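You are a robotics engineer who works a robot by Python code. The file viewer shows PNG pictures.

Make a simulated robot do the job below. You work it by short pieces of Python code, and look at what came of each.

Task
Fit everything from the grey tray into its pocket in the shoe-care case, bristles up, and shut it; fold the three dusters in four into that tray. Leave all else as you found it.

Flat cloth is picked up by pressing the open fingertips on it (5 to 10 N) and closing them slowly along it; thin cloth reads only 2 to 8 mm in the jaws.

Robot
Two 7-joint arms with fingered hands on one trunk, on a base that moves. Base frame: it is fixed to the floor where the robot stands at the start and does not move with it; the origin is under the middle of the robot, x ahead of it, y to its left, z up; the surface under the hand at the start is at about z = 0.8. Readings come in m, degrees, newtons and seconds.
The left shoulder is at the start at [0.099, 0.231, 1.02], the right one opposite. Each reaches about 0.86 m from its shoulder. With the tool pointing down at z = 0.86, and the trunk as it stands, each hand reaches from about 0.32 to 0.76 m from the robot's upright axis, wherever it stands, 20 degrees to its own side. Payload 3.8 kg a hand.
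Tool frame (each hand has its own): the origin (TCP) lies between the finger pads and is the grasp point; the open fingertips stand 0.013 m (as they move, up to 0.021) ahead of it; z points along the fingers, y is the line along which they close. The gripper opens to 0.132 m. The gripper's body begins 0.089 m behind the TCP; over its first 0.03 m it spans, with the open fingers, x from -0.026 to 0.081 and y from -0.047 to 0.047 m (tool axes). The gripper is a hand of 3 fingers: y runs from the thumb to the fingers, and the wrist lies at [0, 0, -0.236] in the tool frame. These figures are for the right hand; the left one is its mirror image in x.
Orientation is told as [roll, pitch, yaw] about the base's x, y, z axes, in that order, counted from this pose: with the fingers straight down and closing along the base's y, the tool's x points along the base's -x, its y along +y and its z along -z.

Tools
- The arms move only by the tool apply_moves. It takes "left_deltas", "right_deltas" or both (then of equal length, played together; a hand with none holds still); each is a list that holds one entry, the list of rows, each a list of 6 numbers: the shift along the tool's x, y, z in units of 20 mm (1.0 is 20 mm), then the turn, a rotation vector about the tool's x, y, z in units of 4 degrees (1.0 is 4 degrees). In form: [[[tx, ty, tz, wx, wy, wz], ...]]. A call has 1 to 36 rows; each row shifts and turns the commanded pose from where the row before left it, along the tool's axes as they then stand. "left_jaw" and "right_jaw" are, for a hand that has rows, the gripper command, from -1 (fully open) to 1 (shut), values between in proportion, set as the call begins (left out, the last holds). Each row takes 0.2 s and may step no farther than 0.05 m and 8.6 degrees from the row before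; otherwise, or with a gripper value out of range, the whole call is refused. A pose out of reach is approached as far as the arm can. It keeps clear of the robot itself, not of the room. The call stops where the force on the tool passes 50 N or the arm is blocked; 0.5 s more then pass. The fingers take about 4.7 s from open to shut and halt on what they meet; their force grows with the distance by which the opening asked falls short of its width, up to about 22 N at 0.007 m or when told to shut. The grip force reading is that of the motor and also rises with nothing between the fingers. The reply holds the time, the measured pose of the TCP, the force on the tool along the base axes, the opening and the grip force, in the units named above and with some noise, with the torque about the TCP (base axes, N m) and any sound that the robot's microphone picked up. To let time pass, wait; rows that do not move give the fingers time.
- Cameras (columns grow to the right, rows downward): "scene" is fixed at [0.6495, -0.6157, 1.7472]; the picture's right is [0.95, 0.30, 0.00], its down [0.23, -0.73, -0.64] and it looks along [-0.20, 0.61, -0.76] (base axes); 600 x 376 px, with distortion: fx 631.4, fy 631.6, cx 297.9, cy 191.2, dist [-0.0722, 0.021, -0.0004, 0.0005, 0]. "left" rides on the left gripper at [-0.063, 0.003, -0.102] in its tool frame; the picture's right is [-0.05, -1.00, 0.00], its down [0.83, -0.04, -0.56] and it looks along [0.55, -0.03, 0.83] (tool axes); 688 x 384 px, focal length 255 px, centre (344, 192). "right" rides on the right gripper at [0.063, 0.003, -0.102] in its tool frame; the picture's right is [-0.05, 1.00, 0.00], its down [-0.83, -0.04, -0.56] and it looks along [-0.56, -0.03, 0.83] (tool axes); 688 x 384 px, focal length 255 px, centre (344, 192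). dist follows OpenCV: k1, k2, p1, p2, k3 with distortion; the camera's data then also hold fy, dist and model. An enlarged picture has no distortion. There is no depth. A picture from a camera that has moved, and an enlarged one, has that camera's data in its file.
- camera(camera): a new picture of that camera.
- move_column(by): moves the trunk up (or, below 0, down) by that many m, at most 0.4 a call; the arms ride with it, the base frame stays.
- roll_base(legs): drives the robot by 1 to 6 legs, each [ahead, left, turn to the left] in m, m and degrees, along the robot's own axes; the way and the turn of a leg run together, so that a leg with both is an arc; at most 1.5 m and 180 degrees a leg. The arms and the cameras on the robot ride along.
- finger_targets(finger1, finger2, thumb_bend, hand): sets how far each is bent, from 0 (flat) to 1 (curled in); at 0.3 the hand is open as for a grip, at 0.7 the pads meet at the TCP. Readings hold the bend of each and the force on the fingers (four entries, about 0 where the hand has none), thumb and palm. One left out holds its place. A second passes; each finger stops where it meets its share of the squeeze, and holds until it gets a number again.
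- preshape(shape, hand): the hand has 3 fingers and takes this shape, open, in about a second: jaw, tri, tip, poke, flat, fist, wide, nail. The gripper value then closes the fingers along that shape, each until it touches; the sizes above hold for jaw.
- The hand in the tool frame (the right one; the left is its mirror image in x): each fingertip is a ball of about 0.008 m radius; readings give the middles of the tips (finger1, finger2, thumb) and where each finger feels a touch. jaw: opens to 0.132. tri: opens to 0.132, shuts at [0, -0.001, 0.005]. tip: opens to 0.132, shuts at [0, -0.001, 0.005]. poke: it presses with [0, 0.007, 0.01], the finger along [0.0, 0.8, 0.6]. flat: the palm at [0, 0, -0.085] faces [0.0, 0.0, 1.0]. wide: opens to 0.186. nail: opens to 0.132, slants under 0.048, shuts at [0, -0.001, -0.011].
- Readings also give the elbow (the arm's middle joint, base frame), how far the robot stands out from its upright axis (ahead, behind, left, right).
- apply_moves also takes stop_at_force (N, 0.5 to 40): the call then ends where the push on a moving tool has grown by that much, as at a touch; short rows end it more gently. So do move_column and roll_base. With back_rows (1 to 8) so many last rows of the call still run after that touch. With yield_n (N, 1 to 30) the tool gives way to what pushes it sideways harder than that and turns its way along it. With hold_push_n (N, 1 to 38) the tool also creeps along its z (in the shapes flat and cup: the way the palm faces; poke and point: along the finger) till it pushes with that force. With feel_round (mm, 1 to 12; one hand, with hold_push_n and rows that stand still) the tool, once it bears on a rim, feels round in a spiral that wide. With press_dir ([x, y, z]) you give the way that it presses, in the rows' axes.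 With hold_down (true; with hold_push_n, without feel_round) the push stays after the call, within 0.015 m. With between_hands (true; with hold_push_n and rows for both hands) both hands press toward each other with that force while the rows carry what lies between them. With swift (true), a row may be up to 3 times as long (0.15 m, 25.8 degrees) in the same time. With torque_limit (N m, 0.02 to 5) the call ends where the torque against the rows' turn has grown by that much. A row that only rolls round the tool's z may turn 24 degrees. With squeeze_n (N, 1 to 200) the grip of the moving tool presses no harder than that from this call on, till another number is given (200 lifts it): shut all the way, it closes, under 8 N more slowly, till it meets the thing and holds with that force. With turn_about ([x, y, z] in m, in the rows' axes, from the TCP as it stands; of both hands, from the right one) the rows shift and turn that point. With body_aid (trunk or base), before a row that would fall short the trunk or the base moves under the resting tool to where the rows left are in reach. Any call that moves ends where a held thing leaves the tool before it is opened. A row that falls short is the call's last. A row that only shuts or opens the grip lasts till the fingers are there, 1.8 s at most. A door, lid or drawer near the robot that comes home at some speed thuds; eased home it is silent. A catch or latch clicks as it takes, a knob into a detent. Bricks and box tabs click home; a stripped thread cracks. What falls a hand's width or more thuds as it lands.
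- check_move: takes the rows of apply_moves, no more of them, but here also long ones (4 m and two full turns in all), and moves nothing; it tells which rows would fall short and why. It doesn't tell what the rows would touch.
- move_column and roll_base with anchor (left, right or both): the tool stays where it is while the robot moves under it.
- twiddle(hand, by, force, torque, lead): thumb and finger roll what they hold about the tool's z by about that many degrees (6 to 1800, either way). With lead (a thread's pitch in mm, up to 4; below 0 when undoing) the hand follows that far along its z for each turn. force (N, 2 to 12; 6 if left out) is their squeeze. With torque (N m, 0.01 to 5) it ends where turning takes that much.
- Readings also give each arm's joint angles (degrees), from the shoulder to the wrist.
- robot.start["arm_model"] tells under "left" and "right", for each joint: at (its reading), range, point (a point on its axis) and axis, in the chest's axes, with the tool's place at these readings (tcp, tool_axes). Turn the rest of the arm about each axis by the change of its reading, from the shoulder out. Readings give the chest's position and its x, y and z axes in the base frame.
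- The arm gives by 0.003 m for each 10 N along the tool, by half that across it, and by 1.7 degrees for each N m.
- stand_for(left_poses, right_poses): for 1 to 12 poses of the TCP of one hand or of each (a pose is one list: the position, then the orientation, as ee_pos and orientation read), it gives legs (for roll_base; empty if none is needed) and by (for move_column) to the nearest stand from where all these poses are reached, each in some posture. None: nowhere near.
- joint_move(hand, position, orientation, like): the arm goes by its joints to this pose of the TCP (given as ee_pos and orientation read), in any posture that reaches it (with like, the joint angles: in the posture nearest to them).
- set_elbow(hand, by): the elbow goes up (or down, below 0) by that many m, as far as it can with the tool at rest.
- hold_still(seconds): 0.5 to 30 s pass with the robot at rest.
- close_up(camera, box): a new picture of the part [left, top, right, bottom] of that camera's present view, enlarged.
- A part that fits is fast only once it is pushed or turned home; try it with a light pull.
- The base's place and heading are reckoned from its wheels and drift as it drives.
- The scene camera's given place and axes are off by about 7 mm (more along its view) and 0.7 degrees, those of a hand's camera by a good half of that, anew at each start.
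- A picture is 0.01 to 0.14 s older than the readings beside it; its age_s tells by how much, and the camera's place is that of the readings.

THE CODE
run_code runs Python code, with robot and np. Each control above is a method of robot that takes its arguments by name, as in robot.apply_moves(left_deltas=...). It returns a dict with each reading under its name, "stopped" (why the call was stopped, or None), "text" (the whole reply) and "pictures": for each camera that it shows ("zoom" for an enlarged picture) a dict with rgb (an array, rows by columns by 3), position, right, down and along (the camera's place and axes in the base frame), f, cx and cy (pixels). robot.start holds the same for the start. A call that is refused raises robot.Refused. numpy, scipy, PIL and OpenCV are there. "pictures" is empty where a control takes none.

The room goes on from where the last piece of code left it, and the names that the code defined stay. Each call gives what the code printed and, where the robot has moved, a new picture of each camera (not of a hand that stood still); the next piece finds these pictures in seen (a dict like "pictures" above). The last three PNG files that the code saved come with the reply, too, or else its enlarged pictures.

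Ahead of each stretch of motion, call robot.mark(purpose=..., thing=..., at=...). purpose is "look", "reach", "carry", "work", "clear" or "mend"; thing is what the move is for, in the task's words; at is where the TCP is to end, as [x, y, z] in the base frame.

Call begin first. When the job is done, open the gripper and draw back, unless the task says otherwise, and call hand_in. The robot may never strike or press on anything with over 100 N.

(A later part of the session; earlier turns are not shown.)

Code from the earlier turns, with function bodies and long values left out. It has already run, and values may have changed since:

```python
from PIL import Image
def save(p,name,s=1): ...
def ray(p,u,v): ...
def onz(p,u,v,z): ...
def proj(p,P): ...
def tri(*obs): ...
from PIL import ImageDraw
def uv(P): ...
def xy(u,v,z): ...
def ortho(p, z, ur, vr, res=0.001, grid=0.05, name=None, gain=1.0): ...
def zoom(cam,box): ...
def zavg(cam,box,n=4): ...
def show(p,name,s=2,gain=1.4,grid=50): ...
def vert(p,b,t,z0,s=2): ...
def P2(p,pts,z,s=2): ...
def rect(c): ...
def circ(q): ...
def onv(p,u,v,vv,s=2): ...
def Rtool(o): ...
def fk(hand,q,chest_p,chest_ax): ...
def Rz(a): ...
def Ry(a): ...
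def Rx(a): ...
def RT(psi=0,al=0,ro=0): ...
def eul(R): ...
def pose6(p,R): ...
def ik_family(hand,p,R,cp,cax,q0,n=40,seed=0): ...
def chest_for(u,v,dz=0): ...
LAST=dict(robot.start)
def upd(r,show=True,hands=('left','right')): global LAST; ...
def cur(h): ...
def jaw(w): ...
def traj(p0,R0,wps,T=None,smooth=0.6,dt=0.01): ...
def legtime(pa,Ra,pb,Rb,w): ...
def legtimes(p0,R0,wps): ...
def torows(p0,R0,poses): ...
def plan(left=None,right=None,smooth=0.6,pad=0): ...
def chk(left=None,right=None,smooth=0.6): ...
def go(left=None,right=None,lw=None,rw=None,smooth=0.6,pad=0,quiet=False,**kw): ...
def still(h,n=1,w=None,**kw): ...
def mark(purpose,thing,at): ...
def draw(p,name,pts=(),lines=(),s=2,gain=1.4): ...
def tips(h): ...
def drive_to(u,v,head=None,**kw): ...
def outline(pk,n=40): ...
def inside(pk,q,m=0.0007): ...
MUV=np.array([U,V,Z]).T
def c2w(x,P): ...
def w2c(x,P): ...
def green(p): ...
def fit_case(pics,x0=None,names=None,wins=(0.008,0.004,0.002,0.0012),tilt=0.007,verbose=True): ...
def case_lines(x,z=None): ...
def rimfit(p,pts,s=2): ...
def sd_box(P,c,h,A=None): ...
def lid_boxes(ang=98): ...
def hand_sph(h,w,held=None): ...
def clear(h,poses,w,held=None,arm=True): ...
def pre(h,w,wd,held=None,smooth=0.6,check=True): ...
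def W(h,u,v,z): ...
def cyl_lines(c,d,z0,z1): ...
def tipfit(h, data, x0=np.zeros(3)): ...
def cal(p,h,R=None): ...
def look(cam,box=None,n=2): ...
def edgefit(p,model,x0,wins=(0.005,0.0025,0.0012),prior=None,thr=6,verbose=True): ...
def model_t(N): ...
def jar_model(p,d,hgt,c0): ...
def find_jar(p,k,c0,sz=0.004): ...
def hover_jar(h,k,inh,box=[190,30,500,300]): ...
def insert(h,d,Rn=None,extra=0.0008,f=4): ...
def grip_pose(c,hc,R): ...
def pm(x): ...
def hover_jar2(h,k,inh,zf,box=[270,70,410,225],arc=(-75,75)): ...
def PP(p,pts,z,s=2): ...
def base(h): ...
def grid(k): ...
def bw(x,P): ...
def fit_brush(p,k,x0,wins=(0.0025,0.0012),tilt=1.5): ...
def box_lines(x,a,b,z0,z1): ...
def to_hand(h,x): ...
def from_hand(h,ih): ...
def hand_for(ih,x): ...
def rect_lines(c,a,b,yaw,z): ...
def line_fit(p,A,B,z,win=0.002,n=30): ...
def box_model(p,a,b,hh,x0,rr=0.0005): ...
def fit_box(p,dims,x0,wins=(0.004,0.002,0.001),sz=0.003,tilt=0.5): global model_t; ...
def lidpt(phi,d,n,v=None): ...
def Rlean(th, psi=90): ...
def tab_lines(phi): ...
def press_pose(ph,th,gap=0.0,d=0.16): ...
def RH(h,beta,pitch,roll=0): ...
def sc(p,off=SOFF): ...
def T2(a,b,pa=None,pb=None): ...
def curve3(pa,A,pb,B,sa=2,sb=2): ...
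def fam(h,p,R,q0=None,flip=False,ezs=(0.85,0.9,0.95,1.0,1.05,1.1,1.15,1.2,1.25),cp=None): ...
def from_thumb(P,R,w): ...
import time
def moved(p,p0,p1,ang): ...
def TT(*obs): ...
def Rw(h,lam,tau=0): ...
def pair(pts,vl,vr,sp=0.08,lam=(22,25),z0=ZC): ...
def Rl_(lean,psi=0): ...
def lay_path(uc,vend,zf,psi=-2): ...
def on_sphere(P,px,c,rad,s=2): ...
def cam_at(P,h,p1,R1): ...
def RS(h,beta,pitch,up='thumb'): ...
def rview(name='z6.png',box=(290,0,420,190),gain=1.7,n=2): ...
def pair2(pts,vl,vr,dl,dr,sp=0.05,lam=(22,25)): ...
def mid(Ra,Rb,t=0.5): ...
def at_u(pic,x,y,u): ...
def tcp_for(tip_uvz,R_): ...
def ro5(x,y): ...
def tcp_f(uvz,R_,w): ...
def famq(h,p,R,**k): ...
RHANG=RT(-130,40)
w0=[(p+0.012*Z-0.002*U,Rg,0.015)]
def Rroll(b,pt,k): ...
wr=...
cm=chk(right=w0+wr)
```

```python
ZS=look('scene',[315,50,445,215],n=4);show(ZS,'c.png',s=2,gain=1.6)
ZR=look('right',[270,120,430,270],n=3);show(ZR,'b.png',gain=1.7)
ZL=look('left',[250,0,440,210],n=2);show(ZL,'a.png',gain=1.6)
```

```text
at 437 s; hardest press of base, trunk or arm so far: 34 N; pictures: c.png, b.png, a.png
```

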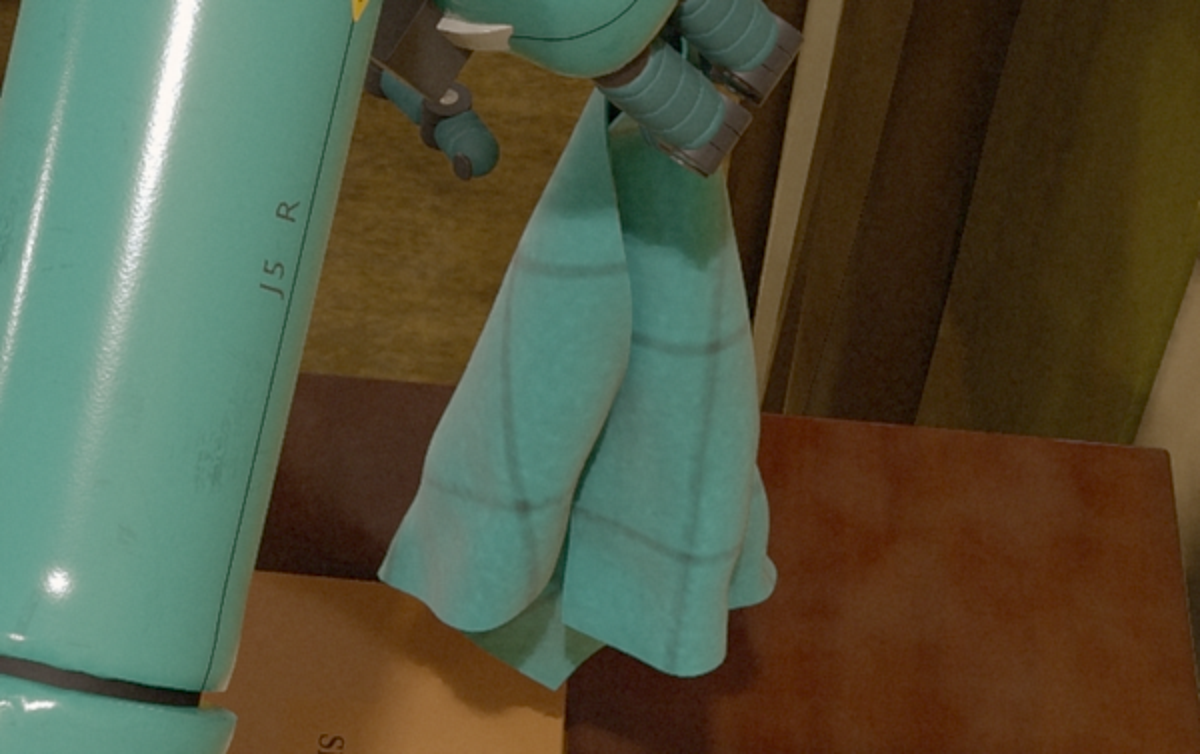

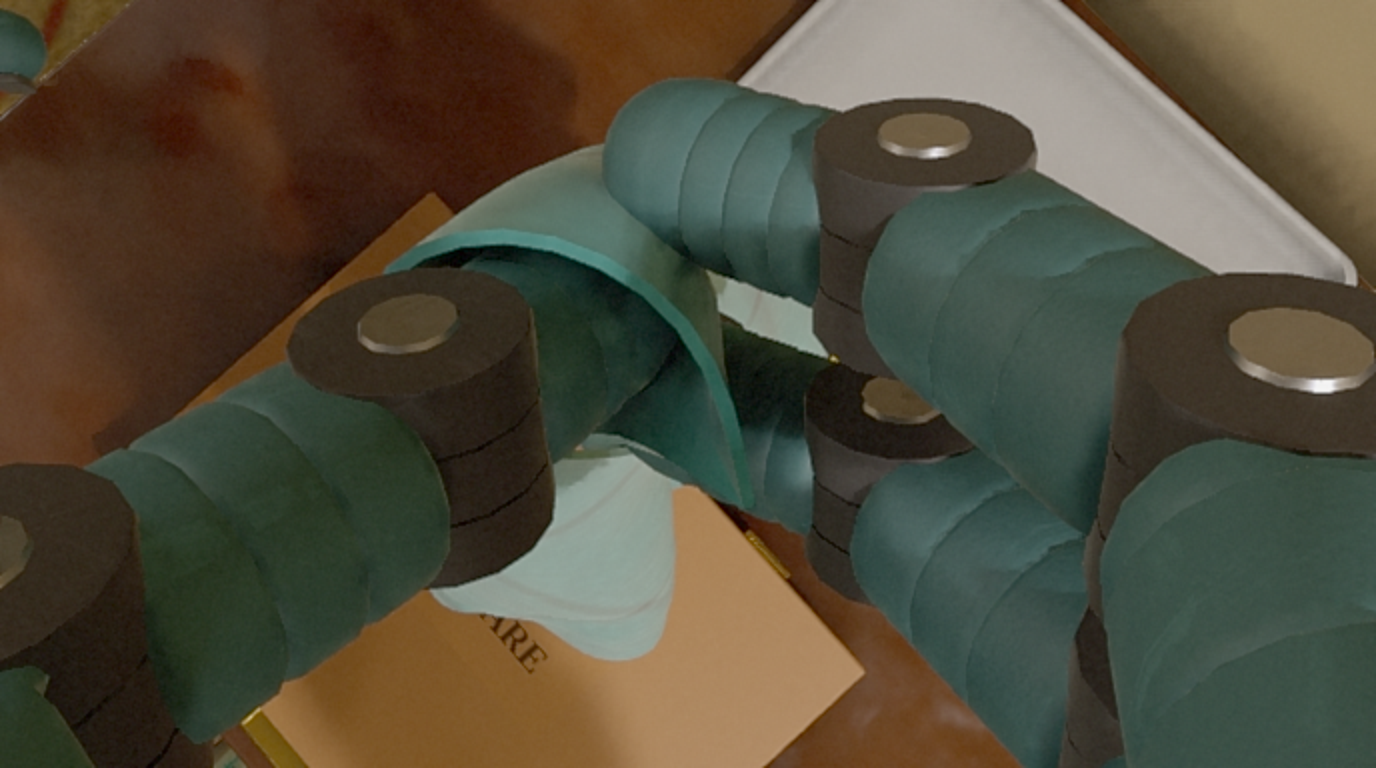

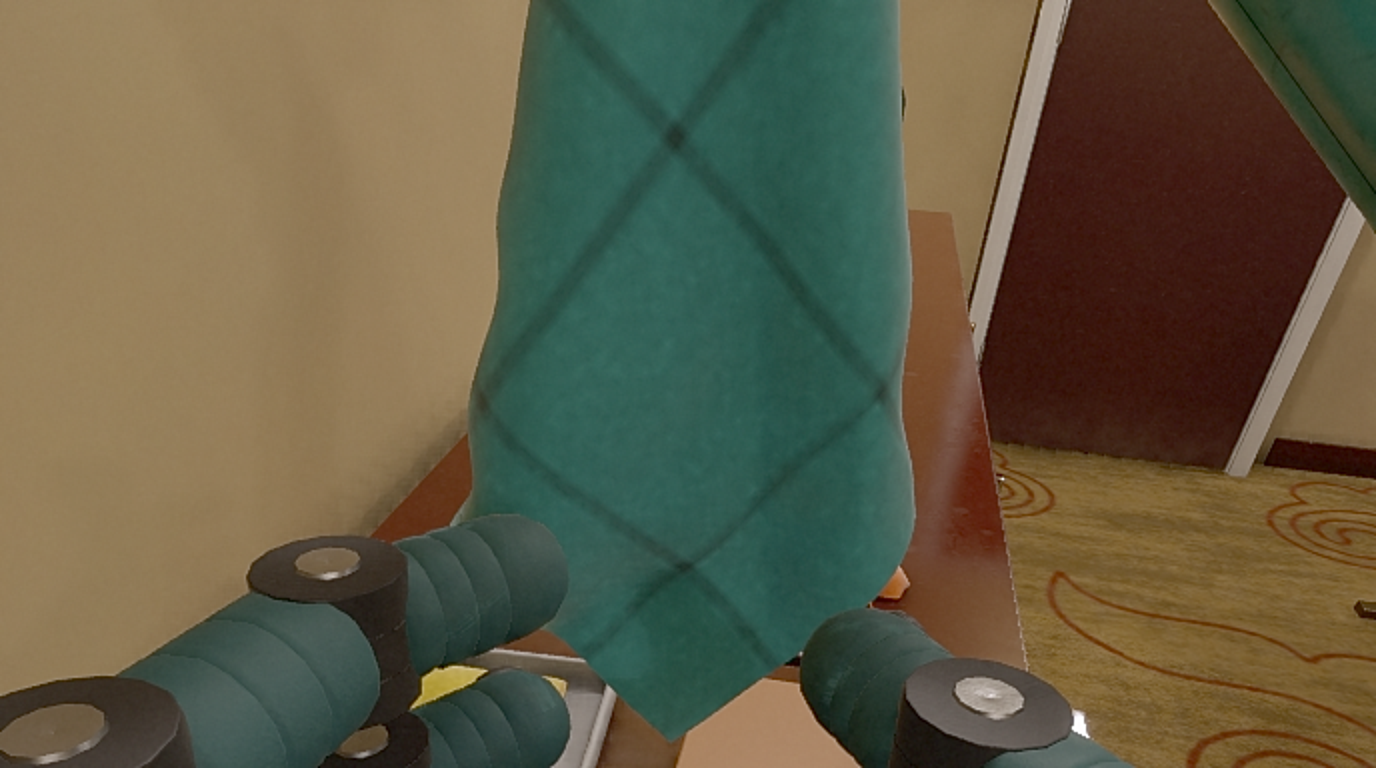

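```python
for k,v in list(globals().items()):
    if isinstance(v,dict) and 'rgb' in v and 'position' in v:
        pos=uv(np.array(v['position']))
        if pos[2]>1.05: print(k,np.round(pos,2),np.round(uv(np.array(v['along'])),2),int(v['f']))
```

```text
L0 [0.53 0.11 1.12] [-0.55  0.06 -0.84] 254
S0 [ 0.53 -0.73  1.75] [-0.08  0.64 -0.76] 631
S [ 0.53 -0.72  1.75] [-0.08  0.64 -0.76] 631
Ll [0.63 0.06 1.31] [-0.08 -0.05 -1.  ] 254
ZA [ 0.53 -0.72  1.75] [-0.08  0.64 -0.76] 3742
ZB [ 0.53 -0.72  1.75] [-0.08  0.64 -0.76] 3718
q [ 0.51 -0.3   1.09] [-0.03 -0.32 -0.95] 254
ZD [ 0.53 -0.72  1.75] [-0.08  0.64 -0.76] 2508
ZE [ 0.53 -0.72  1.75] [-0.08  0.64 -0.76] 2518
ZY [0.53 0.11 1.12] [-0.55  0.06 -0.84] 543
ZH [ 0.53 -0.72  1.75] [-0.08  0.64 -0.76] 1741
ZG [ 0.53 -0.72  1.75] [-0.08  0.64 -0.76] 992
ZK [0.53 0.11 1.12] [-0.55  0.06 -0.84] 401
ZY2 [ 0.53 -0.72  1.75] [-0.08  0.64 -0.76] 3379
L1 [0.53 0.15 1.13] [ 0.16 -0.77 -0.62] 254
ZL [0.54 0.19 1.14] [ 0.11 -0.77 -0.63] 466
ZS [ 0.53 -0.72  1.75] [-0.08  0.64 -0.76] 1432
L2 [0.5  0.19 1.16] [ 0.25 -0.68 -0.69] 254
ZL4 [0.53 0.05 1.11] [ 0.09 -0.79 -0.6 ] 407
ZR [ 0.57 -0.1   1.35] [ 0.05  0.1  -0.99] 652
ZLc [0.67 0.27 1.14] [-0.3  -0.47 -0.83] 752
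ZWs [ 0.53 -0.72  1.75] [-0.08  0.64 -0.76] 2030
pL [0.67 0.27 1.14] [-0.3  -0.47 -0.83] 1631
PF [ 0.61 -0.12  1.14] [ 0.07  0.56 -0.83] 254
PE [ 0.61 -0.12  1.14] [ 0.07  0.56 -0.83] 1747
PL [0.63 0.06 1.31] [-0.08 -0.05 -1.  ] 631
RA [ 0.41 -0.46  1.07] [ 0.41  0.37 -0.83] 254
ZT3 [ 0.41 -0.46  1.07] [ 0.41  0.37 -0.83] 762
ZO3 [ 0.41 -0.46  1.07] [ 0.41  0.37 -0.83] 752
pA [0.6  0.22 1.14] [-0.37 -0.41 -0.83] 489
pB [0.67 0.27 1.14] [-0.3  -0.47 -0.83] 752
SY [ 0.53 -0.72  1.75] [-0.08  0.64 -0.76] 3487
RB [ 0.35 -0.46  1.07] [ 0.41  0.37 -0.83] 254
ZT4 [ 0.35 -0.46  1.07] [ 0.41  0.37 -0.83] 762
ZO4 [ 0.35 -0.46  1.07] [ 0.41  0.37 -0.83] 815
PT [ 0.61 -0.12  1.14] [ 0.07  0.56 -0.83] 489
SC [ 0.53 -0.72  1.75] [-0.08  0.64 -0.76] 2778
PR [ 0.49 -0.23  1.08] [ 0.25  0.54 -0.8 ] 1095
R1 [ 0.54 -0.17  1.29] [ 0.39  0.73 -0.57] 254
ZS2 [ 0.53 -0.72  1.75] [-0.08  0.64 -0.76] 2085
S2 [ 0.53 -0.73  1.75] [-0.08  0.64 -0.76] 1807
S1 [ 0.53 -0.73  1.75] [-0.08  0.64 -0.76] 1621
R2 [ 0.54 -0.1   1.35] [ 0.08  0.12 -0.99] 254
ZR2 [ 0.54 -0.14  1.12] [ 0.24  0.83 -0.51] 444
ZLm [0.74 0.15 1.16] [-0.4  -0.6  -0.69] 575
L3 [0.59 0.11 1.16] [ 0.03 -0.78 -0.62] 254
ZS3 [ 0.53 -0.72  1.75] [-0.08  0.64 -0.76] 1242
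A1 [0.77 0.07 1.14] [-0.6  -0.51 -0.62] 575
A2 [0.41 0.13 1.16] [ 0.48 -0.54 -0.69] 575
L5 [0.44 0.04 1.08] [-0.03  0.2  -0.98] 254
R5 [ 0.43 -0.12  1.07] [-0.03 -0.15 -0.99] 254
RO5 [ 0.51 -0.3   1.09] [-0.03 -0.32 -0.95] 254
Sx [ 0.54 -0.73  1.75] [-0.08  0.64 -0.76] 1873
SL [ 0.54 -0.73  1.75] [-0.08  0.64 -0.76] 1073
Z1 [ 0.53 -0.72  1.75] [-0.08  0.64 -0.76] 2604
ZLs [ 0.54 -0.73  1.75] [-0.08  0.64 -0.76] 1953
Z3 [ 0.53 -0.72  1.75] [-0.08  0.64 -0.76] 4330
SR [ 0.53 -0.73  1.75] [-0.08  0.64 -0.76] 2604
ZLa [0.53 0.15 1.13] [ 0.16 -0.77 -0.62] 575
ZLb [0.53 0.15 1.13] [ 0.16 -0.77 -0.62] 515
RO6 [ 0.56 -0.12  1.23] [-0.03 -0.15 -0.99] 254
ZO6 [ 0.56 -0.12  1.23] [-0.03 -0.15 -0.99] 802
RT1 [ 0.49 -0.58  1.06] [-0.03 -0.4  -0.92] 254
Zf [ 0.53 -0.72  1.75] [-0.08  0.64 -0.76] 4130
Zs [ 0.53 -0.72  1.75] [-0.08  0.64 -0.76] 5871
ZT5 [ 0.49 -0.58  1.06] [-0.03 -0.4  -0.92] 489
ZT6 [ 0.49 -0.58  1.06] [-0.03 -0.4  -0.92] 1151
L10 [0.54 0.19 1.14] [ 0.11 -0.77 -0.63] 254
ZLr [0.54 0.19 1.14] [ 0.11 -0.77 -0.63] 1957
R9 [ 0.57 -0.1   1.35] [ 0.05  0.11 -0.99] 254
at 437 s; hardest press of base, trunk or arm so far: 34 N; pictures: none, as the robot has not moved
```

```python
def sheet(ps,name,cols=2,w=688,gain=1.4):
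    ims=[]
    for n_,q in ps:
        im=show(q,'t.png',s=1,gain=gain);im=im.resize((w,int(im.height*w/im.width)));ImageDraw.Draw(im).text((5,5),n_,fill=(255,255,255));ims.append(im)
    h=max(i.height for i in ims);rows=(len(ims)+cols-1)//cols
    out=Image.new('RGB',(w*cols,h*rows))
    for i,im in enumerate(ims): out.paste(im,((i%cols)*w,(i//cols)*h))
    out.save(name)
sheet([(n_,globals()[n_]) for n_ in ('L1','ZLa','ZLb','L2','L3','ZL4')],'a.png')
sheet([(n_,globals()[n_]) for n_ in ('R1','R2','S1','S2','ZS3','SL')],'b.png')
import os;os.remove('t.png')
```

```text
at 437 s; hardest press of base, trunk or arm so far: 34 N; pictures: a.png, b.png
```

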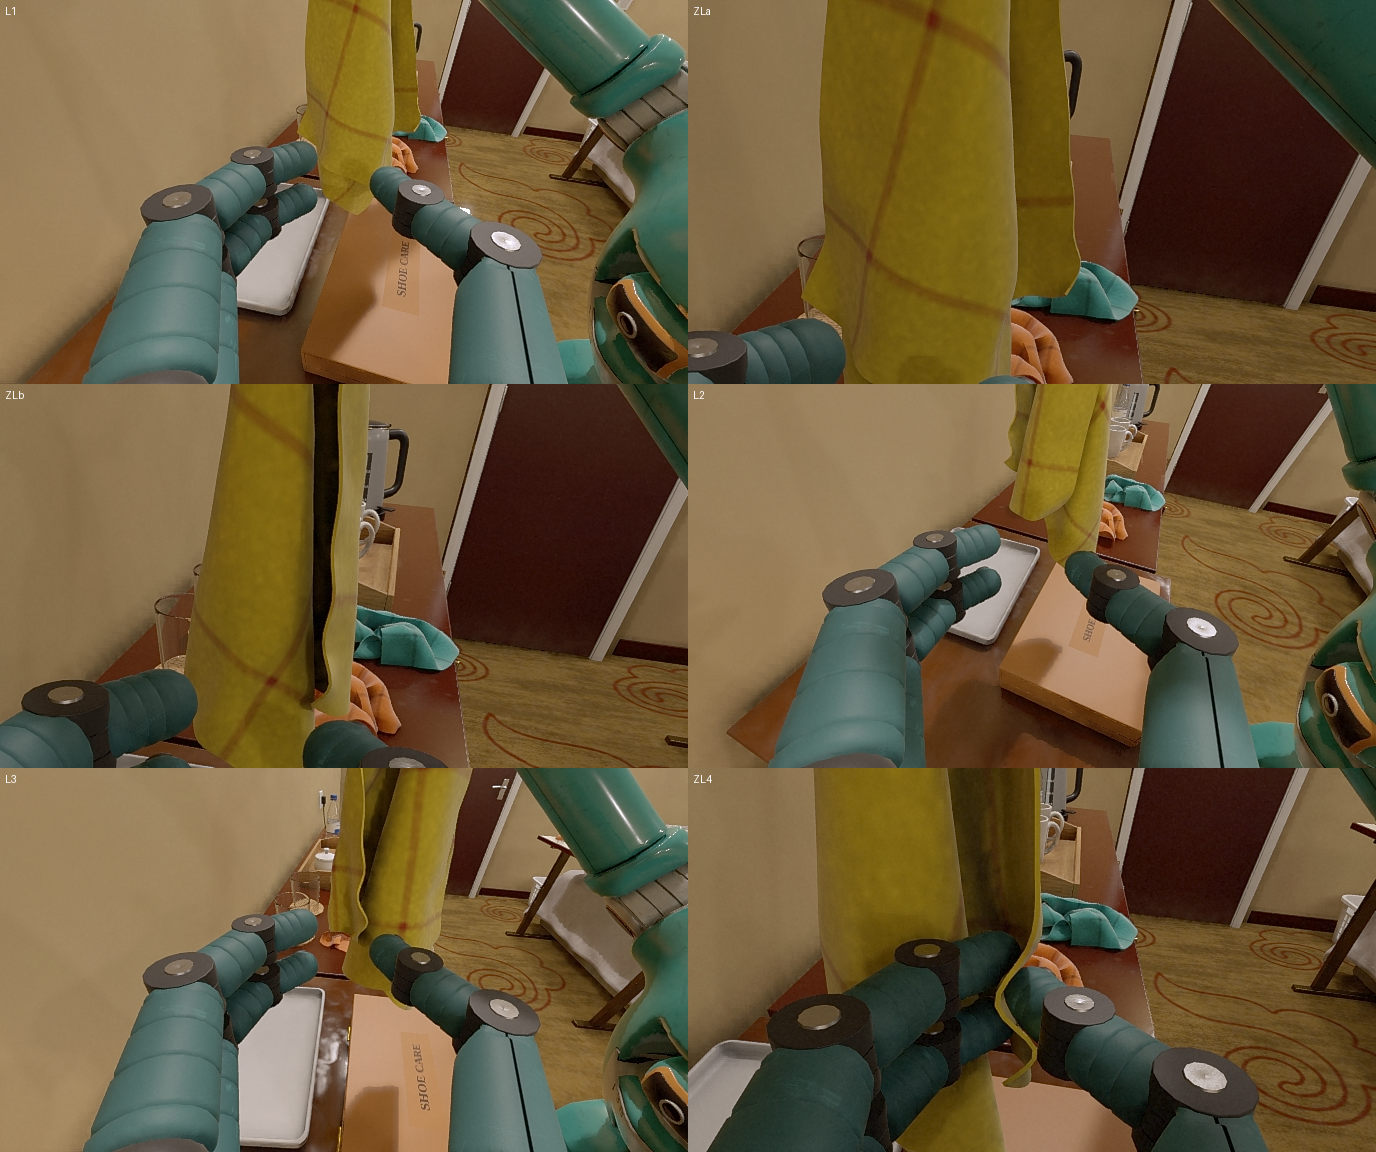

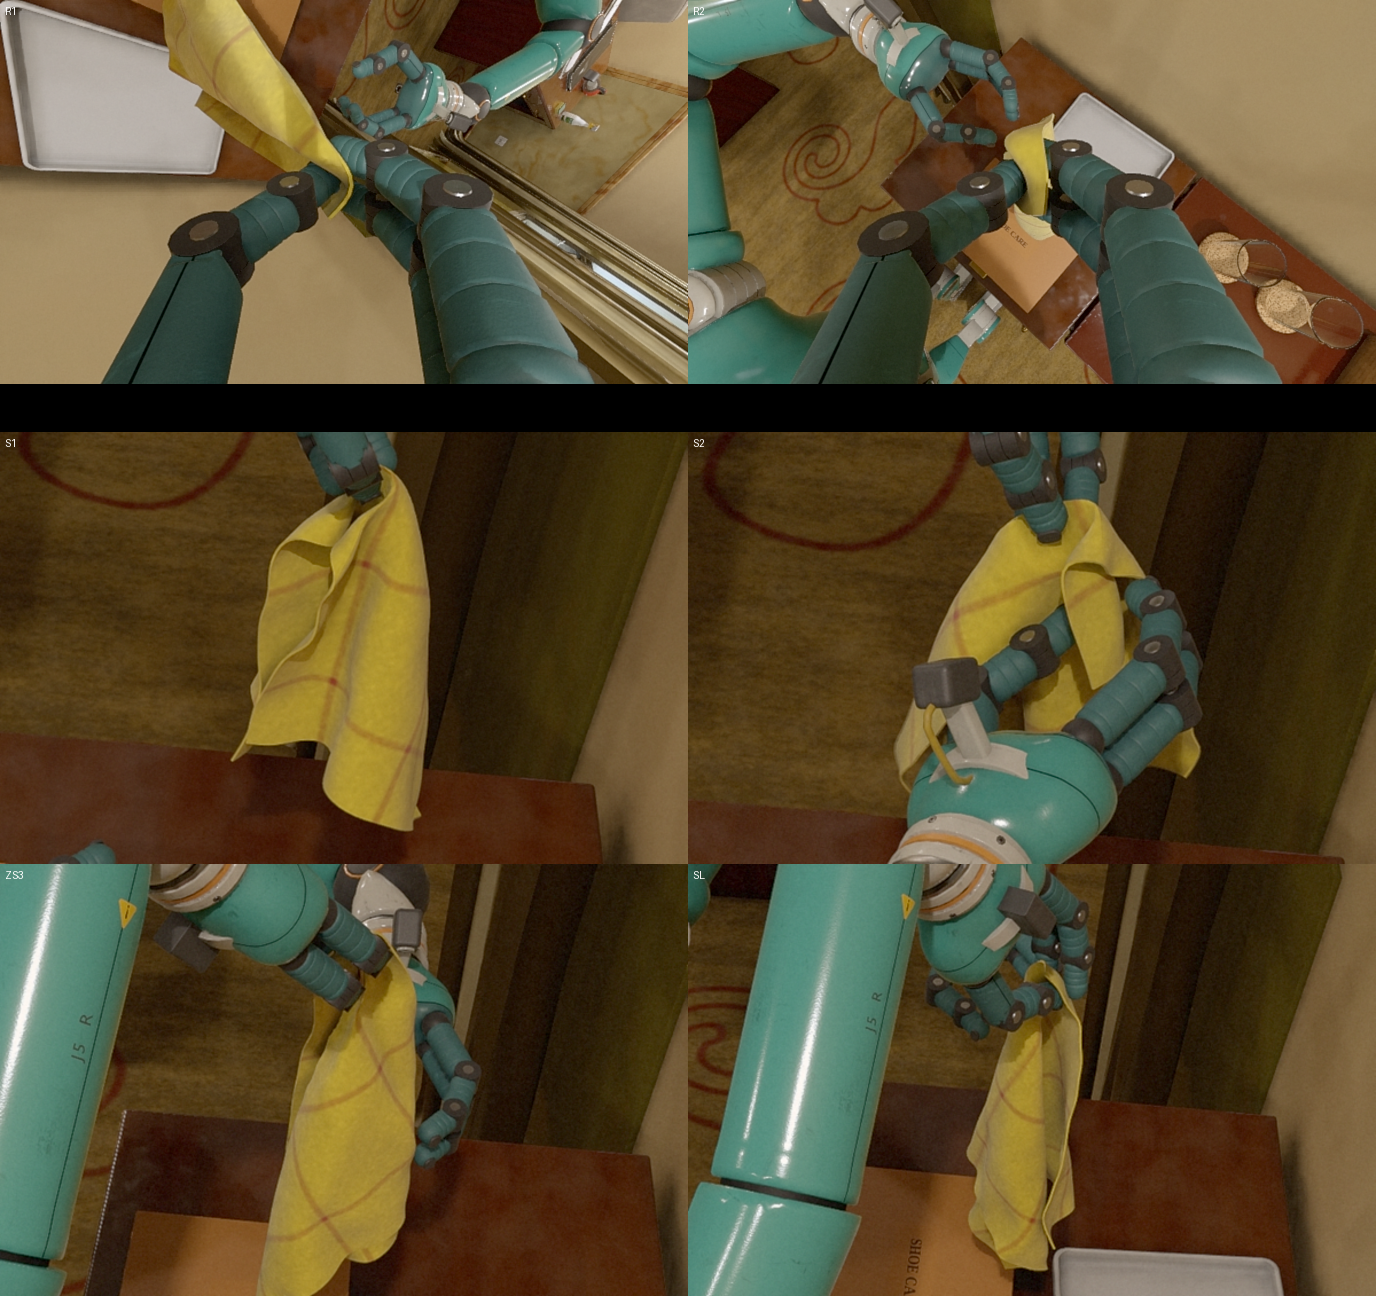

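```python
print(np.round(uv(RH('right',90,20,90)[:,1]),2),np.round(uv(RH('right',90,20,-90)[:,1]),2))
for pos in ((0.56,-0.10,1.24),):
  for b,pt,ro in ((90,30,0),(90,30,-90),(90,30,90),(70,30,-90),(70,10,-90),(90,10,-90),(60,15,-75),(100,40,-90)):
    R_=RH('right',b,pt,ro);print(b,pt,ro,'y',np.round(uv(R_[:,1]),2));print(famq('right',xy(*pos),R_,q0=[150,70,-60,90,120,-80,110],ezs=(1.0,1.05,1.1,1.15,1.2,1.25)),end='')
```

```text
[ 0.   -0.34 -0.94] [0.   0.34 0.94]
90 30 0 y [1. 0. 0.]
    [ 123   40    4   81  101 -111   84] [ 0.5  -0.34  1.07]
    [126  59 -22  81 122 -92  76] [ 0.46 -0.42  1.1 ]
    [139  72 -52  82 142 -79  64] [ 0.41 -0.46  1.15]
    [160  77 -86  83 160 -72  51] [ 0.37 -0.47  1.2 ]
90 30 -90 y [0.   0.5  0.87]
    [ 123   37    8   81   97 -115   -6] [ 0.5  -0.32  1.07]
    [126  59 -22  81 122 -92 -14] [ 0.46 -0.42  1.1 ]
    [139  72 -52  82 142 -79 -26] [ 0.41 -0.46  1.15]
    [160  77 -86  83 160 -72 -39] [ 0.37 -0.47  1.2 ]
90 30 90 y [ 0.   -0.5  -0.87]
    [ 123   46   -3   81  107 -106  172] [ 0.49 -0.37  1.07]
    [126  59 -22  81 122 -92 166] [ 0.46 -0.42  1.1 ]
    [139  72 -52  82 142 -79 154] [ 0.41 -0.46  1.15]
    [160  77 -86  83 160 -72 141] [ 0.37 -0.47  1.2 ]
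70 30 -90 y [0.17 0.47 0.87]
    [ 122   37    8   96   85 -115   12] [ 0.5  -0.33  1.06]
    [125  62 -19  96 108 -88   9] [ 0.45 -0.44  1.1 ]
    [139  77 -48  97 124 -71   0] [ 0.39 -0.48  1.15]
    [166  83 -86  97 141 -59 -12] [ 0.34 -0.5   1.2 ]
70 10 -90 y [0.06 0.16 0.98]
    [106  51   4 110  94 -81  12] [ 0.48 -0.42  1.  ]
    [109  72 -15 110 110 -59   7] [ 0.42 -0.5   1.05]
    [121  86 -37 111 125 -44  -2] [ 0.37 -0.53  1.1 ]
    [151  93 -77 112 144 -34 -17] [ 0.32 -0.54  1.15]
    [ 170   93 -100  112  155  -31  -27] [ 0.3  -0.53  1.17]
90 10 -90 y [0.   0.17 0.98]
    [107  48   2  94 113 -84  -9] [ 0.49 -0.4   1.  ]
    [111  68 -21  94 135 -66 -21] [ 0.44 -0.48  1.05]
    [123  80 -45  95 154 -57 -35] [ 0.4  -0.51  1.1 ]
    [135  84 -62  95 164 -54 -43] [ 0.38 -0.51  1.13]
60 15 -75 y [0.35 0.09 0.93]
    [ 114   32   14  113   72 -110   34] [ 0.51 -0.32  1.01]
    [112  63  -8 113  92 -77  38] [ 0.45 -0.46  1.05]
    [121  80 -29 114 105 -57  35] [ 0.39 -0.51  1.1 ]
    [146  91 -63 115 118 -43  28] [ 0.33 -0.53  1.15]
    [170  92 -93 115 127 -36  20] [ 0.3  -0.53  1.18]
100 40 -90 y [-0.11  0.63  0.77]
    [ 132   45  -13   66  112 -115  -20] [ 0.48 -0.35  1.12]
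    [ 138   56  -36   66  129 -103  -27] [ 0.46 -0.39  1.15]
    [154  65 -72  67 151 -93 -40] [ 0.41 -0.42  1.2 ]
    [166  66 -96  67 164 -89 -49] [ 0.38 -0.42  1.23]
at 437 s; hardest press of base, trunk or arm so far: 34 N; pictures: none, as the robot has not moved
```

```python
import scipy.sparse as sp, scipy.sparse.linalg as spl
from scipy.spatial import cKDTree
class Cloth:
    def __init__(s,n=21,side=0.235,B=5.8e-6,ks=120.,kd=12.):
        s.n=n;s.h=h=side/(n-1);I=np.arange(n*n).reshape(n,n);s.I=I
        s.uvm=np.stack(np.meshgrid(np.arange(n)*h,np.arange(n)*h,indexing='ij'),-1).reshape(-1,2)
        e=[(I[:-1].ravel(),I[1:].ravel(),ks),(I[:,:-1].ravel(),I[:,1:].ravel(),ks),(I[:-1,:-1].ravel(),I[1:,1:].ravel(),kd),(I[1:,:-1].ravel(),I[:-1,1:].ravel(),kd)]
        s.a=np.concatenate([x[0] for x in e]);s.b=np.concatenate([x[1] for x in e]);s.k=np.concatenate([np.full(len(x[0]),x[2]) for x in e])
        s.L=np.linalg.norm(s.uvm[s.a]-s.uvm[s.b],axis=1)
        D1=sp.diags([-1,1],[0,1],shape=(n-1,n));D2=sp.diags([1,-2,1],[0,1,2],shape=(n-2,n));E=sp.eye(n)
        Duu=sp.kron(D2,E);Dvv=sp.kron(E,D2);Duv=sp.kron(D1,D1)
        s.Kb=(B/h**2*(Duu.T@Duu+Dvv.T@Dvv+2*Duv.T@Duv)).tocsr();s.Kb3=sp.kron(s.Kb,sp.eye(3)).tocsr()
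        w=np.ones(n);w[[0,-1]]=0.5;s.m=np.outer(w,w).ravel()*h*h
    def blocks(s,a,b,H):
        i=np.arange(3);r=[];c=[];v=[]
        for x,y,sg in ((a,a,1),(b,b,1),(a,b,-1),(b,a,-1)):
            r.append((3*x[:,None,None]+i[None,:,None]+0*i[None,None,:]).ravel());c.append((3*y[:,None,None]+i[None,None,:]+0*i[None,:,None]).ravel());v.append(sg*H.ravel())
        N=3*s.n**2;return sp.coo_matrix((np.concatenate(v),(np.concatenate(r),np.concatenate(c))),shape=(N,N)).tocsr()
    def step(s,fix,tgt,sph=None,damp=30.,maxd=0.004,floor=None):
        x=s.x;d=x[s.a]-x[s.b];l=np.linalg.norm(d,axis=1);u=d/l[:,None];f=s.k*(l-s.L)
        g=s.Kb@x;g[:,2]+=s.m;np.add.at(g,s.a,f[:,None]*u);np.add.at(g,s.b,-f[:,None]*u)
        uu=u[:,:,None]*u[:,None,:];H=s.blocks(s.a,s.b,s.k[:,None,None]*uu+np.maximum(f/l,0)[:,None,None]*(np.eye(3)-uu))+s.Kb3
        rc=0.95*s.h;pr=cKDTree(x).query_pairs(rc,output_type='ndarray')
        if len(pr):
            pr=pr[np.linalg.norm(s.uvm[pr[:,0]]-s.uvm[pr[:,1]],axis=1)>2.1*s.h]
        if len(pr):
            a,b=pr.T;d=x[a]-x[b];l=np.linalg.norm(d,axis=1);u=d/l[:,None];kc=0.5;f=kc*(l-rc)
            np.add.at(g,a,f[:,None]*u);np.add.at(g,b,-f[:,None]*u);H=H+s.blocks(a,b,kc*u[:,:,None]*u[:,None,:])
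        dg=np.repeat(s.m*damp,3)
        if sph is not None:
            for c in sph:
                d=x-c[:3];l=np.linalg.norm(d,axis=1);mk=np.where(l<c[3])[0];g[mk]+=3*(l[mk]-c[3])[:,None]*d[mk]/l[mk,None]
                for j in range(3): dg[3*mk+j]+=3*np.abs(d[mk,j]/l[mk])
        kf=300.;g[fix]+=kf*(x[fix]-tgt)
        for j in range(3): dg[3*fix+j]+=kf
        dx=-spl.splu((H+sp.diags(dg)).tocsc(),permc_spec='MMD_AT_PLUS_A',diag_pivot_thresh=0,options=dict(SymmetricMode=True)).solve(g.ravel()).reshape(-1,3)
        mx=np.abs(dx).max();s.x=x+dx*min(1,maxd/mx);return mx
def pinch_shape(C,p0=(0.014,0.018),ang=11.,rad=0.016,rfix=0.0165):
    # material axis 0 = edge H (along tool z), axis 1 = edge G (along tool x)
    q=C.uvm-np.array(p0);a=np.radians(ang);zt=q[:,0]*np.cos(a)+q[:,1]*np.sin(a);xt=-q[:,0]*np.sin(a)+q[:,1]*np.cos(a)
    fix=np.where(np.hypot(zt,xt)<rfix)[0];th=xt[fix]/rad
    return fix,np.c_[rad*np.sin(th),0.004-rad*(1-np.cos(th)),zt[fix]+0.003],np.c_[xt,0*xt,zt]
SPH=np.array([[0,-0.005,0.003,0.0085],[0,-0.013,-0.004,0.009],[0,-0.022,-0.012,0.010],[0,-0.032,-0.024,0.010],[0.012,0.010,0.004,0.008],[-0.012,0.010,0.004,0.008],[0.012,0.02,-0.004,0.009],[-0.012,0.02,-0.004,0.009],[0.012,0.03,-0.014,0.01],[-0.012,0.03,-0.014,0.01]])
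def Ruv(R): return MUV.T@R
def run(C,fix,loc,Ra,Rb,n,settle=40):
    for i in range(n+settle):
        R_=Ruv(mid(Ra,Rb,min(1,(i+1)/n)));mx=C.step(fix,loc@R_.T,np.c_[SPH[:,:3]@R_.T,SPH[:,3]])
    return mx
def draw(Cs,name,labels=None):
    W=330;im=Image.new('RGB',(W*len(Cs),W*2),'white');d=ImageDraw.Draw(im)
    for k,x in enumerate(Cs):
        n=int(np.sqrt(len(x)));X=x.reshape(n,n,3)
        def top(P): return [(k*W+W/2-p[1]*1500,W/2-p[0]*1500) for p in P]
        def side(P): return [(k*W+W/2-p[0]*900,W+20-p[2]*900) for p in P]
        for f in (top,side):
            for i in range(0,n,2): d.line(f(X[i]),fill=(200,200,200));d.line(f(X[:,i]),fill=(200,200,200))
            d.line(f(X[0]),fill='red',width=2);d.line(f(X[:,-1]),fill='orange',width=2);d.line(f(X[:,0]),fill='blue',width=2);d.line(f(X[-1]),fill='cyan',width=2)
        if labels: d.text((k*W+5,5),labels[k],fill='black')
    im.save(name)
t0=time.time()
C=Cloth();fix,loc,flat=pinch_shape(C)
Rv=RT(-130,-35);C.x=flat@Ruv(Rv).T;C.x+=(-0.02*((C.uvm[:,0]-C.uvm[:,1])/0.235)**2)[:,None]*Ruv(Rv)[:,1]
mx=run(C,fix,loc,Rv,Rv,1,120);xs=[C.x.copy()];print(mx,time.time()-t0)
mx=run(C,fix,loc,Rv,RHANG,80,80);xs.append(C.x.copy());print(mx,time.time()-t0)
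draw(xs,'a.png')
```

```text
4.814131427427388e-05 1.290208101272583
0.0006358085101966107 2.8892781734466553
at 437 s; hardest press of base, trunk or arm so far: 34 N; pictures: a.png
```

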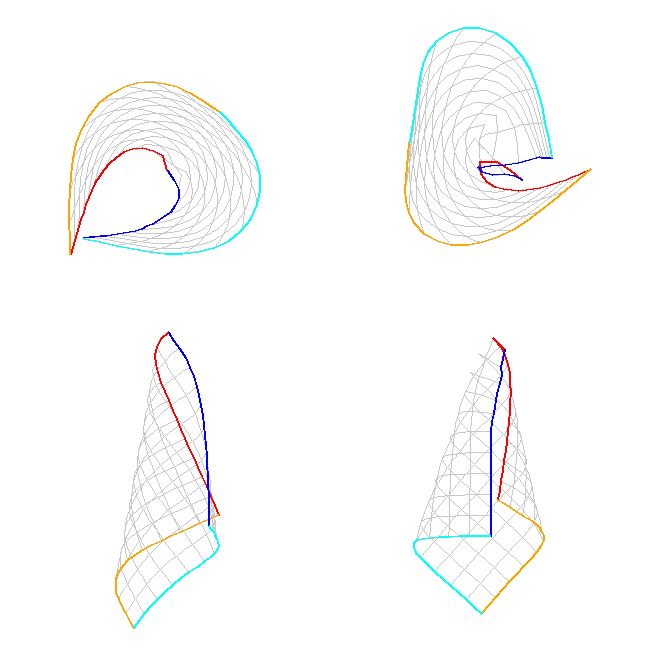

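```python
def init(B):
    C=Cloth(B=B);fix,loc,flat=pinch_shape(C)
    Rv=RT(-130,-35);C.x=flat@Ruv(Rv).T;C.x+=(-0.02*((C.uvm[:,0]-C.uvm[:,1])/0.235)**2)[:,None]*Ruv(Rv)[:,1]
    run(C,fix,loc,Rv,Rv,1,150);run(C,fix,loc,Rv,RHANG,100,150);return C,fix,loc
for B,name in ((5.0e-6,'a.png'),(2.5e-6,'b.png')):
    C,fix,loc=init(B);x0=C.x.copy();xs=[x0];lab=['now']
    for b,pt,ro in ((90,40,45),(90,45,90),(90,25,90)):
        C.x=x0.copy();mx=run(C,fix,loc,RHANG,RH('right',b,pt,ro),150,250);xs.append(C.x.copy());lab.append(str((b,pt,ro,round(mx,5))))
    draw(xs,name,lab)
```

```text
at 437 s; hardest press of base, trunk or arm so far: 34 N; pictures: a.png, b.png
```

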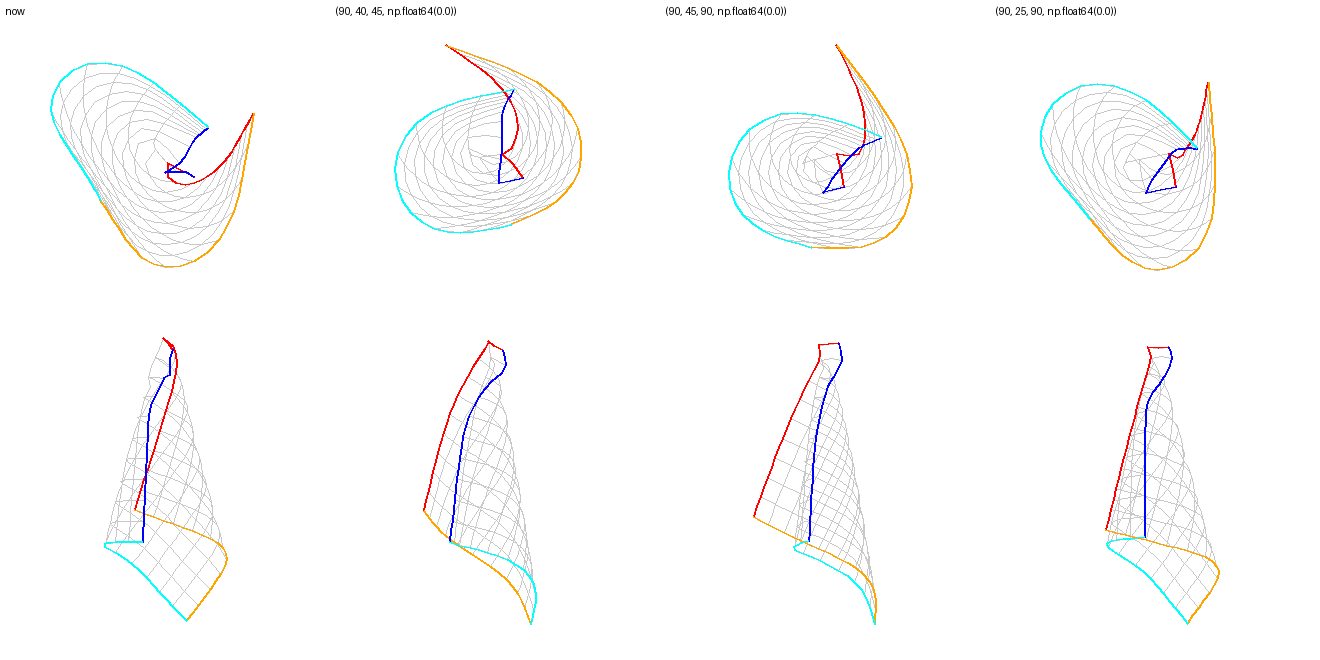

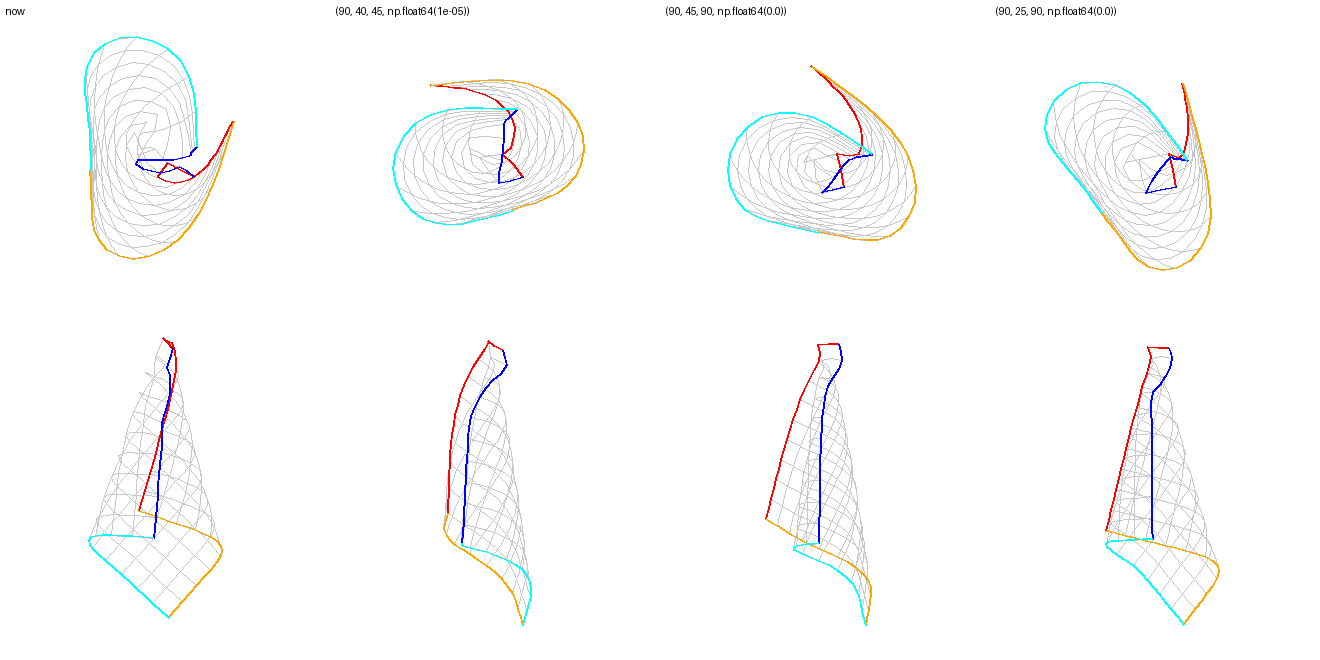

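```python
C,fix,loc=init(3.5e-6);x0=C.x.copy()
R1_=RH('right',90,40,55);run(C,fix,loc,RHANG,R1_,150,250);x1=C.x.copy()
def spread(C,fix,loc,R1_,n=400):
    q=C.uvm-np.array([0.02,0.215]);f2=np.where(np.linalg.norm(q,axis=1)<0.0165)[0];c=C.x[f2].mean(0)
    A=np.linalg.lstsq(np.c_[q[f2],np.ones(len(f2))],C.x[f2],rcond=None)[0];zl=A[0]/np.linalg.norm(A[0]);xl=A[1]-zl*(A[1]@zl);xl/=np.linalg.norm(xl)
    Rl0=np.c_[xl,np.cross(zl,xl),zl];l2=(C.x[f2]-A[2])@Rl0;print('left z',np.round(zl,2),'x',np.round(xl,2),'at',np.round(A[2],3))
    Rl1=Ruv(Rw('left',22));Rr1=Rw('right',25);out=[]
    for i in range(n+200):
        t=min(1,(i+1)/n);Rr=Ruv(mid(R1_,Rr1,t));Rl=mid(Rl0,Rl1,t)
        d0=A[2];d1=np.array([0,0.19,0]);d=(1-t)*d0+t*d1;d=d/np.linalg.norm(d)*min(0.195,0.5*np.linalg.norm(d)+0.5*((1-t)*np.linalg.norm(d0)+t*0.19))
        C.step(np.r_[fix,f2],np.r_[loc@Rr.T,l2@Rl.T+d],np.c_[SPH[:,:3]@Rr.T,SPH[:,3]])
        if i in (n//3,2*n//3): out.append(C.x.copy())
    return out+[C.x.copy()]
xs=[x1]+spread(C,fix,loc,R1_)
draw([x-np.array([0,x[:,1].mean(),0]) for x in xs],'a.png')
```

```text
left z [-0.2  -0.91 -0.36] x [ 0.16  0.33 -0.93] at [ 0.06   0.01  -0.171]
at 437 s; hardest press of base, trunk or arm so far: 34 N; pictures: a.png
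```

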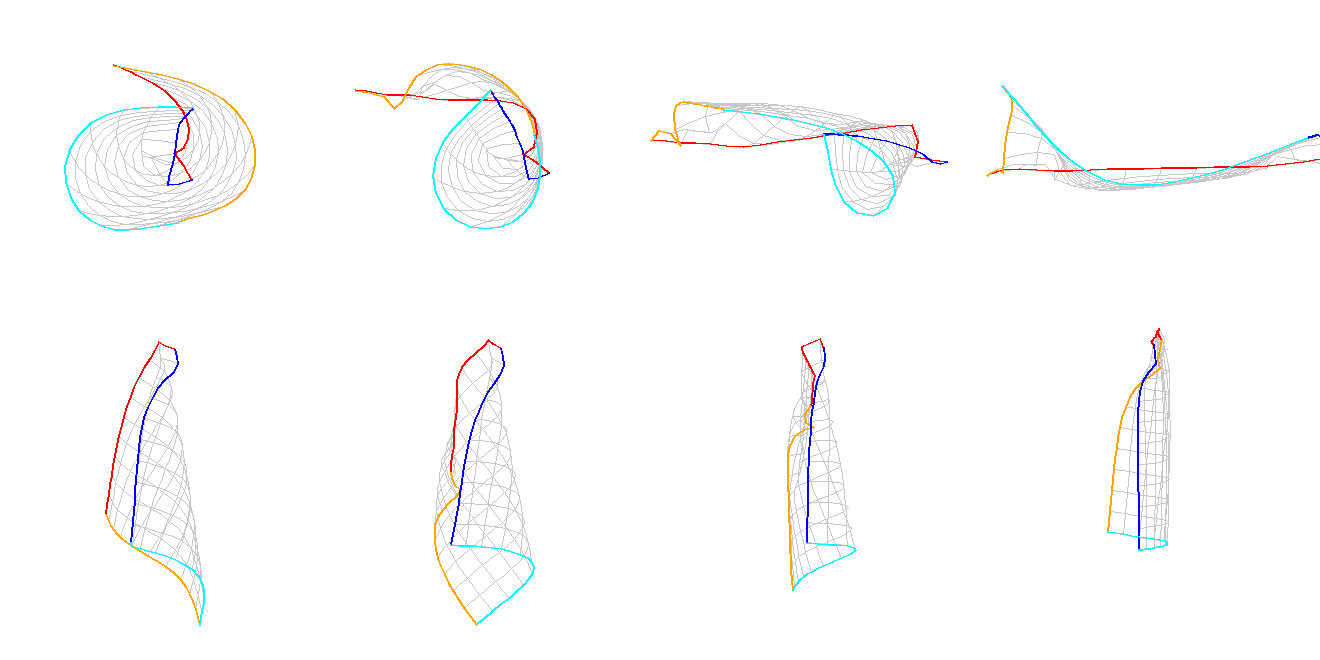

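```python
R1_=RH('right',90,40,55)
wr=[(xy(0.52,-0.10,1.24),R1_,0.05,28)]
cm=chk(right=wr)
if cm['text'].startswith('every row'):
    mark('work','teal duster',wr[-1][0])
    r=go(right=wr,squeeze_n=15,pad=2);time.sleep(1.5)
    R9=look('right');L10=look('left');ZS=look('scene',[290,50,420,225],n=3);show(L10,'a.png',gain=1.6);show(R9,'b.png',gain=1.6);show(ZS,'c.png',gain=1.6)
```

```text
10 rows: every row is in reach
right fingertips at the last pose, as now bent (base frame): [[0.543, 0.003, 1.238], [0.524, -0.01, 1.229], [0.527, -0.001, 1.24]]
t=439.0 stopped=None
  right uv [ 0.5201 -0.0998  1.2399] ro/al/psi [ -44.    25.8 -155.6] F [0.5, 0.0, -0.3] w 0.0 gf 14.9 ff [0.0, 0.1, 0.0, 0.1, 0.0, 0.1] elb [ 0.418 -0.446  1.167] q [143  68 -47  84 136 -90 129]
  TEXT: right joints allow a turn about the tool's z of: [50.0, -310.0] | hardest press of base, trunk or arm so far: 34 N | stops so far: 1
at 441 s; hardest press of base, trunk or arm so far: 34 N; pictures: scene, right, a.png, b.png, c.png
```

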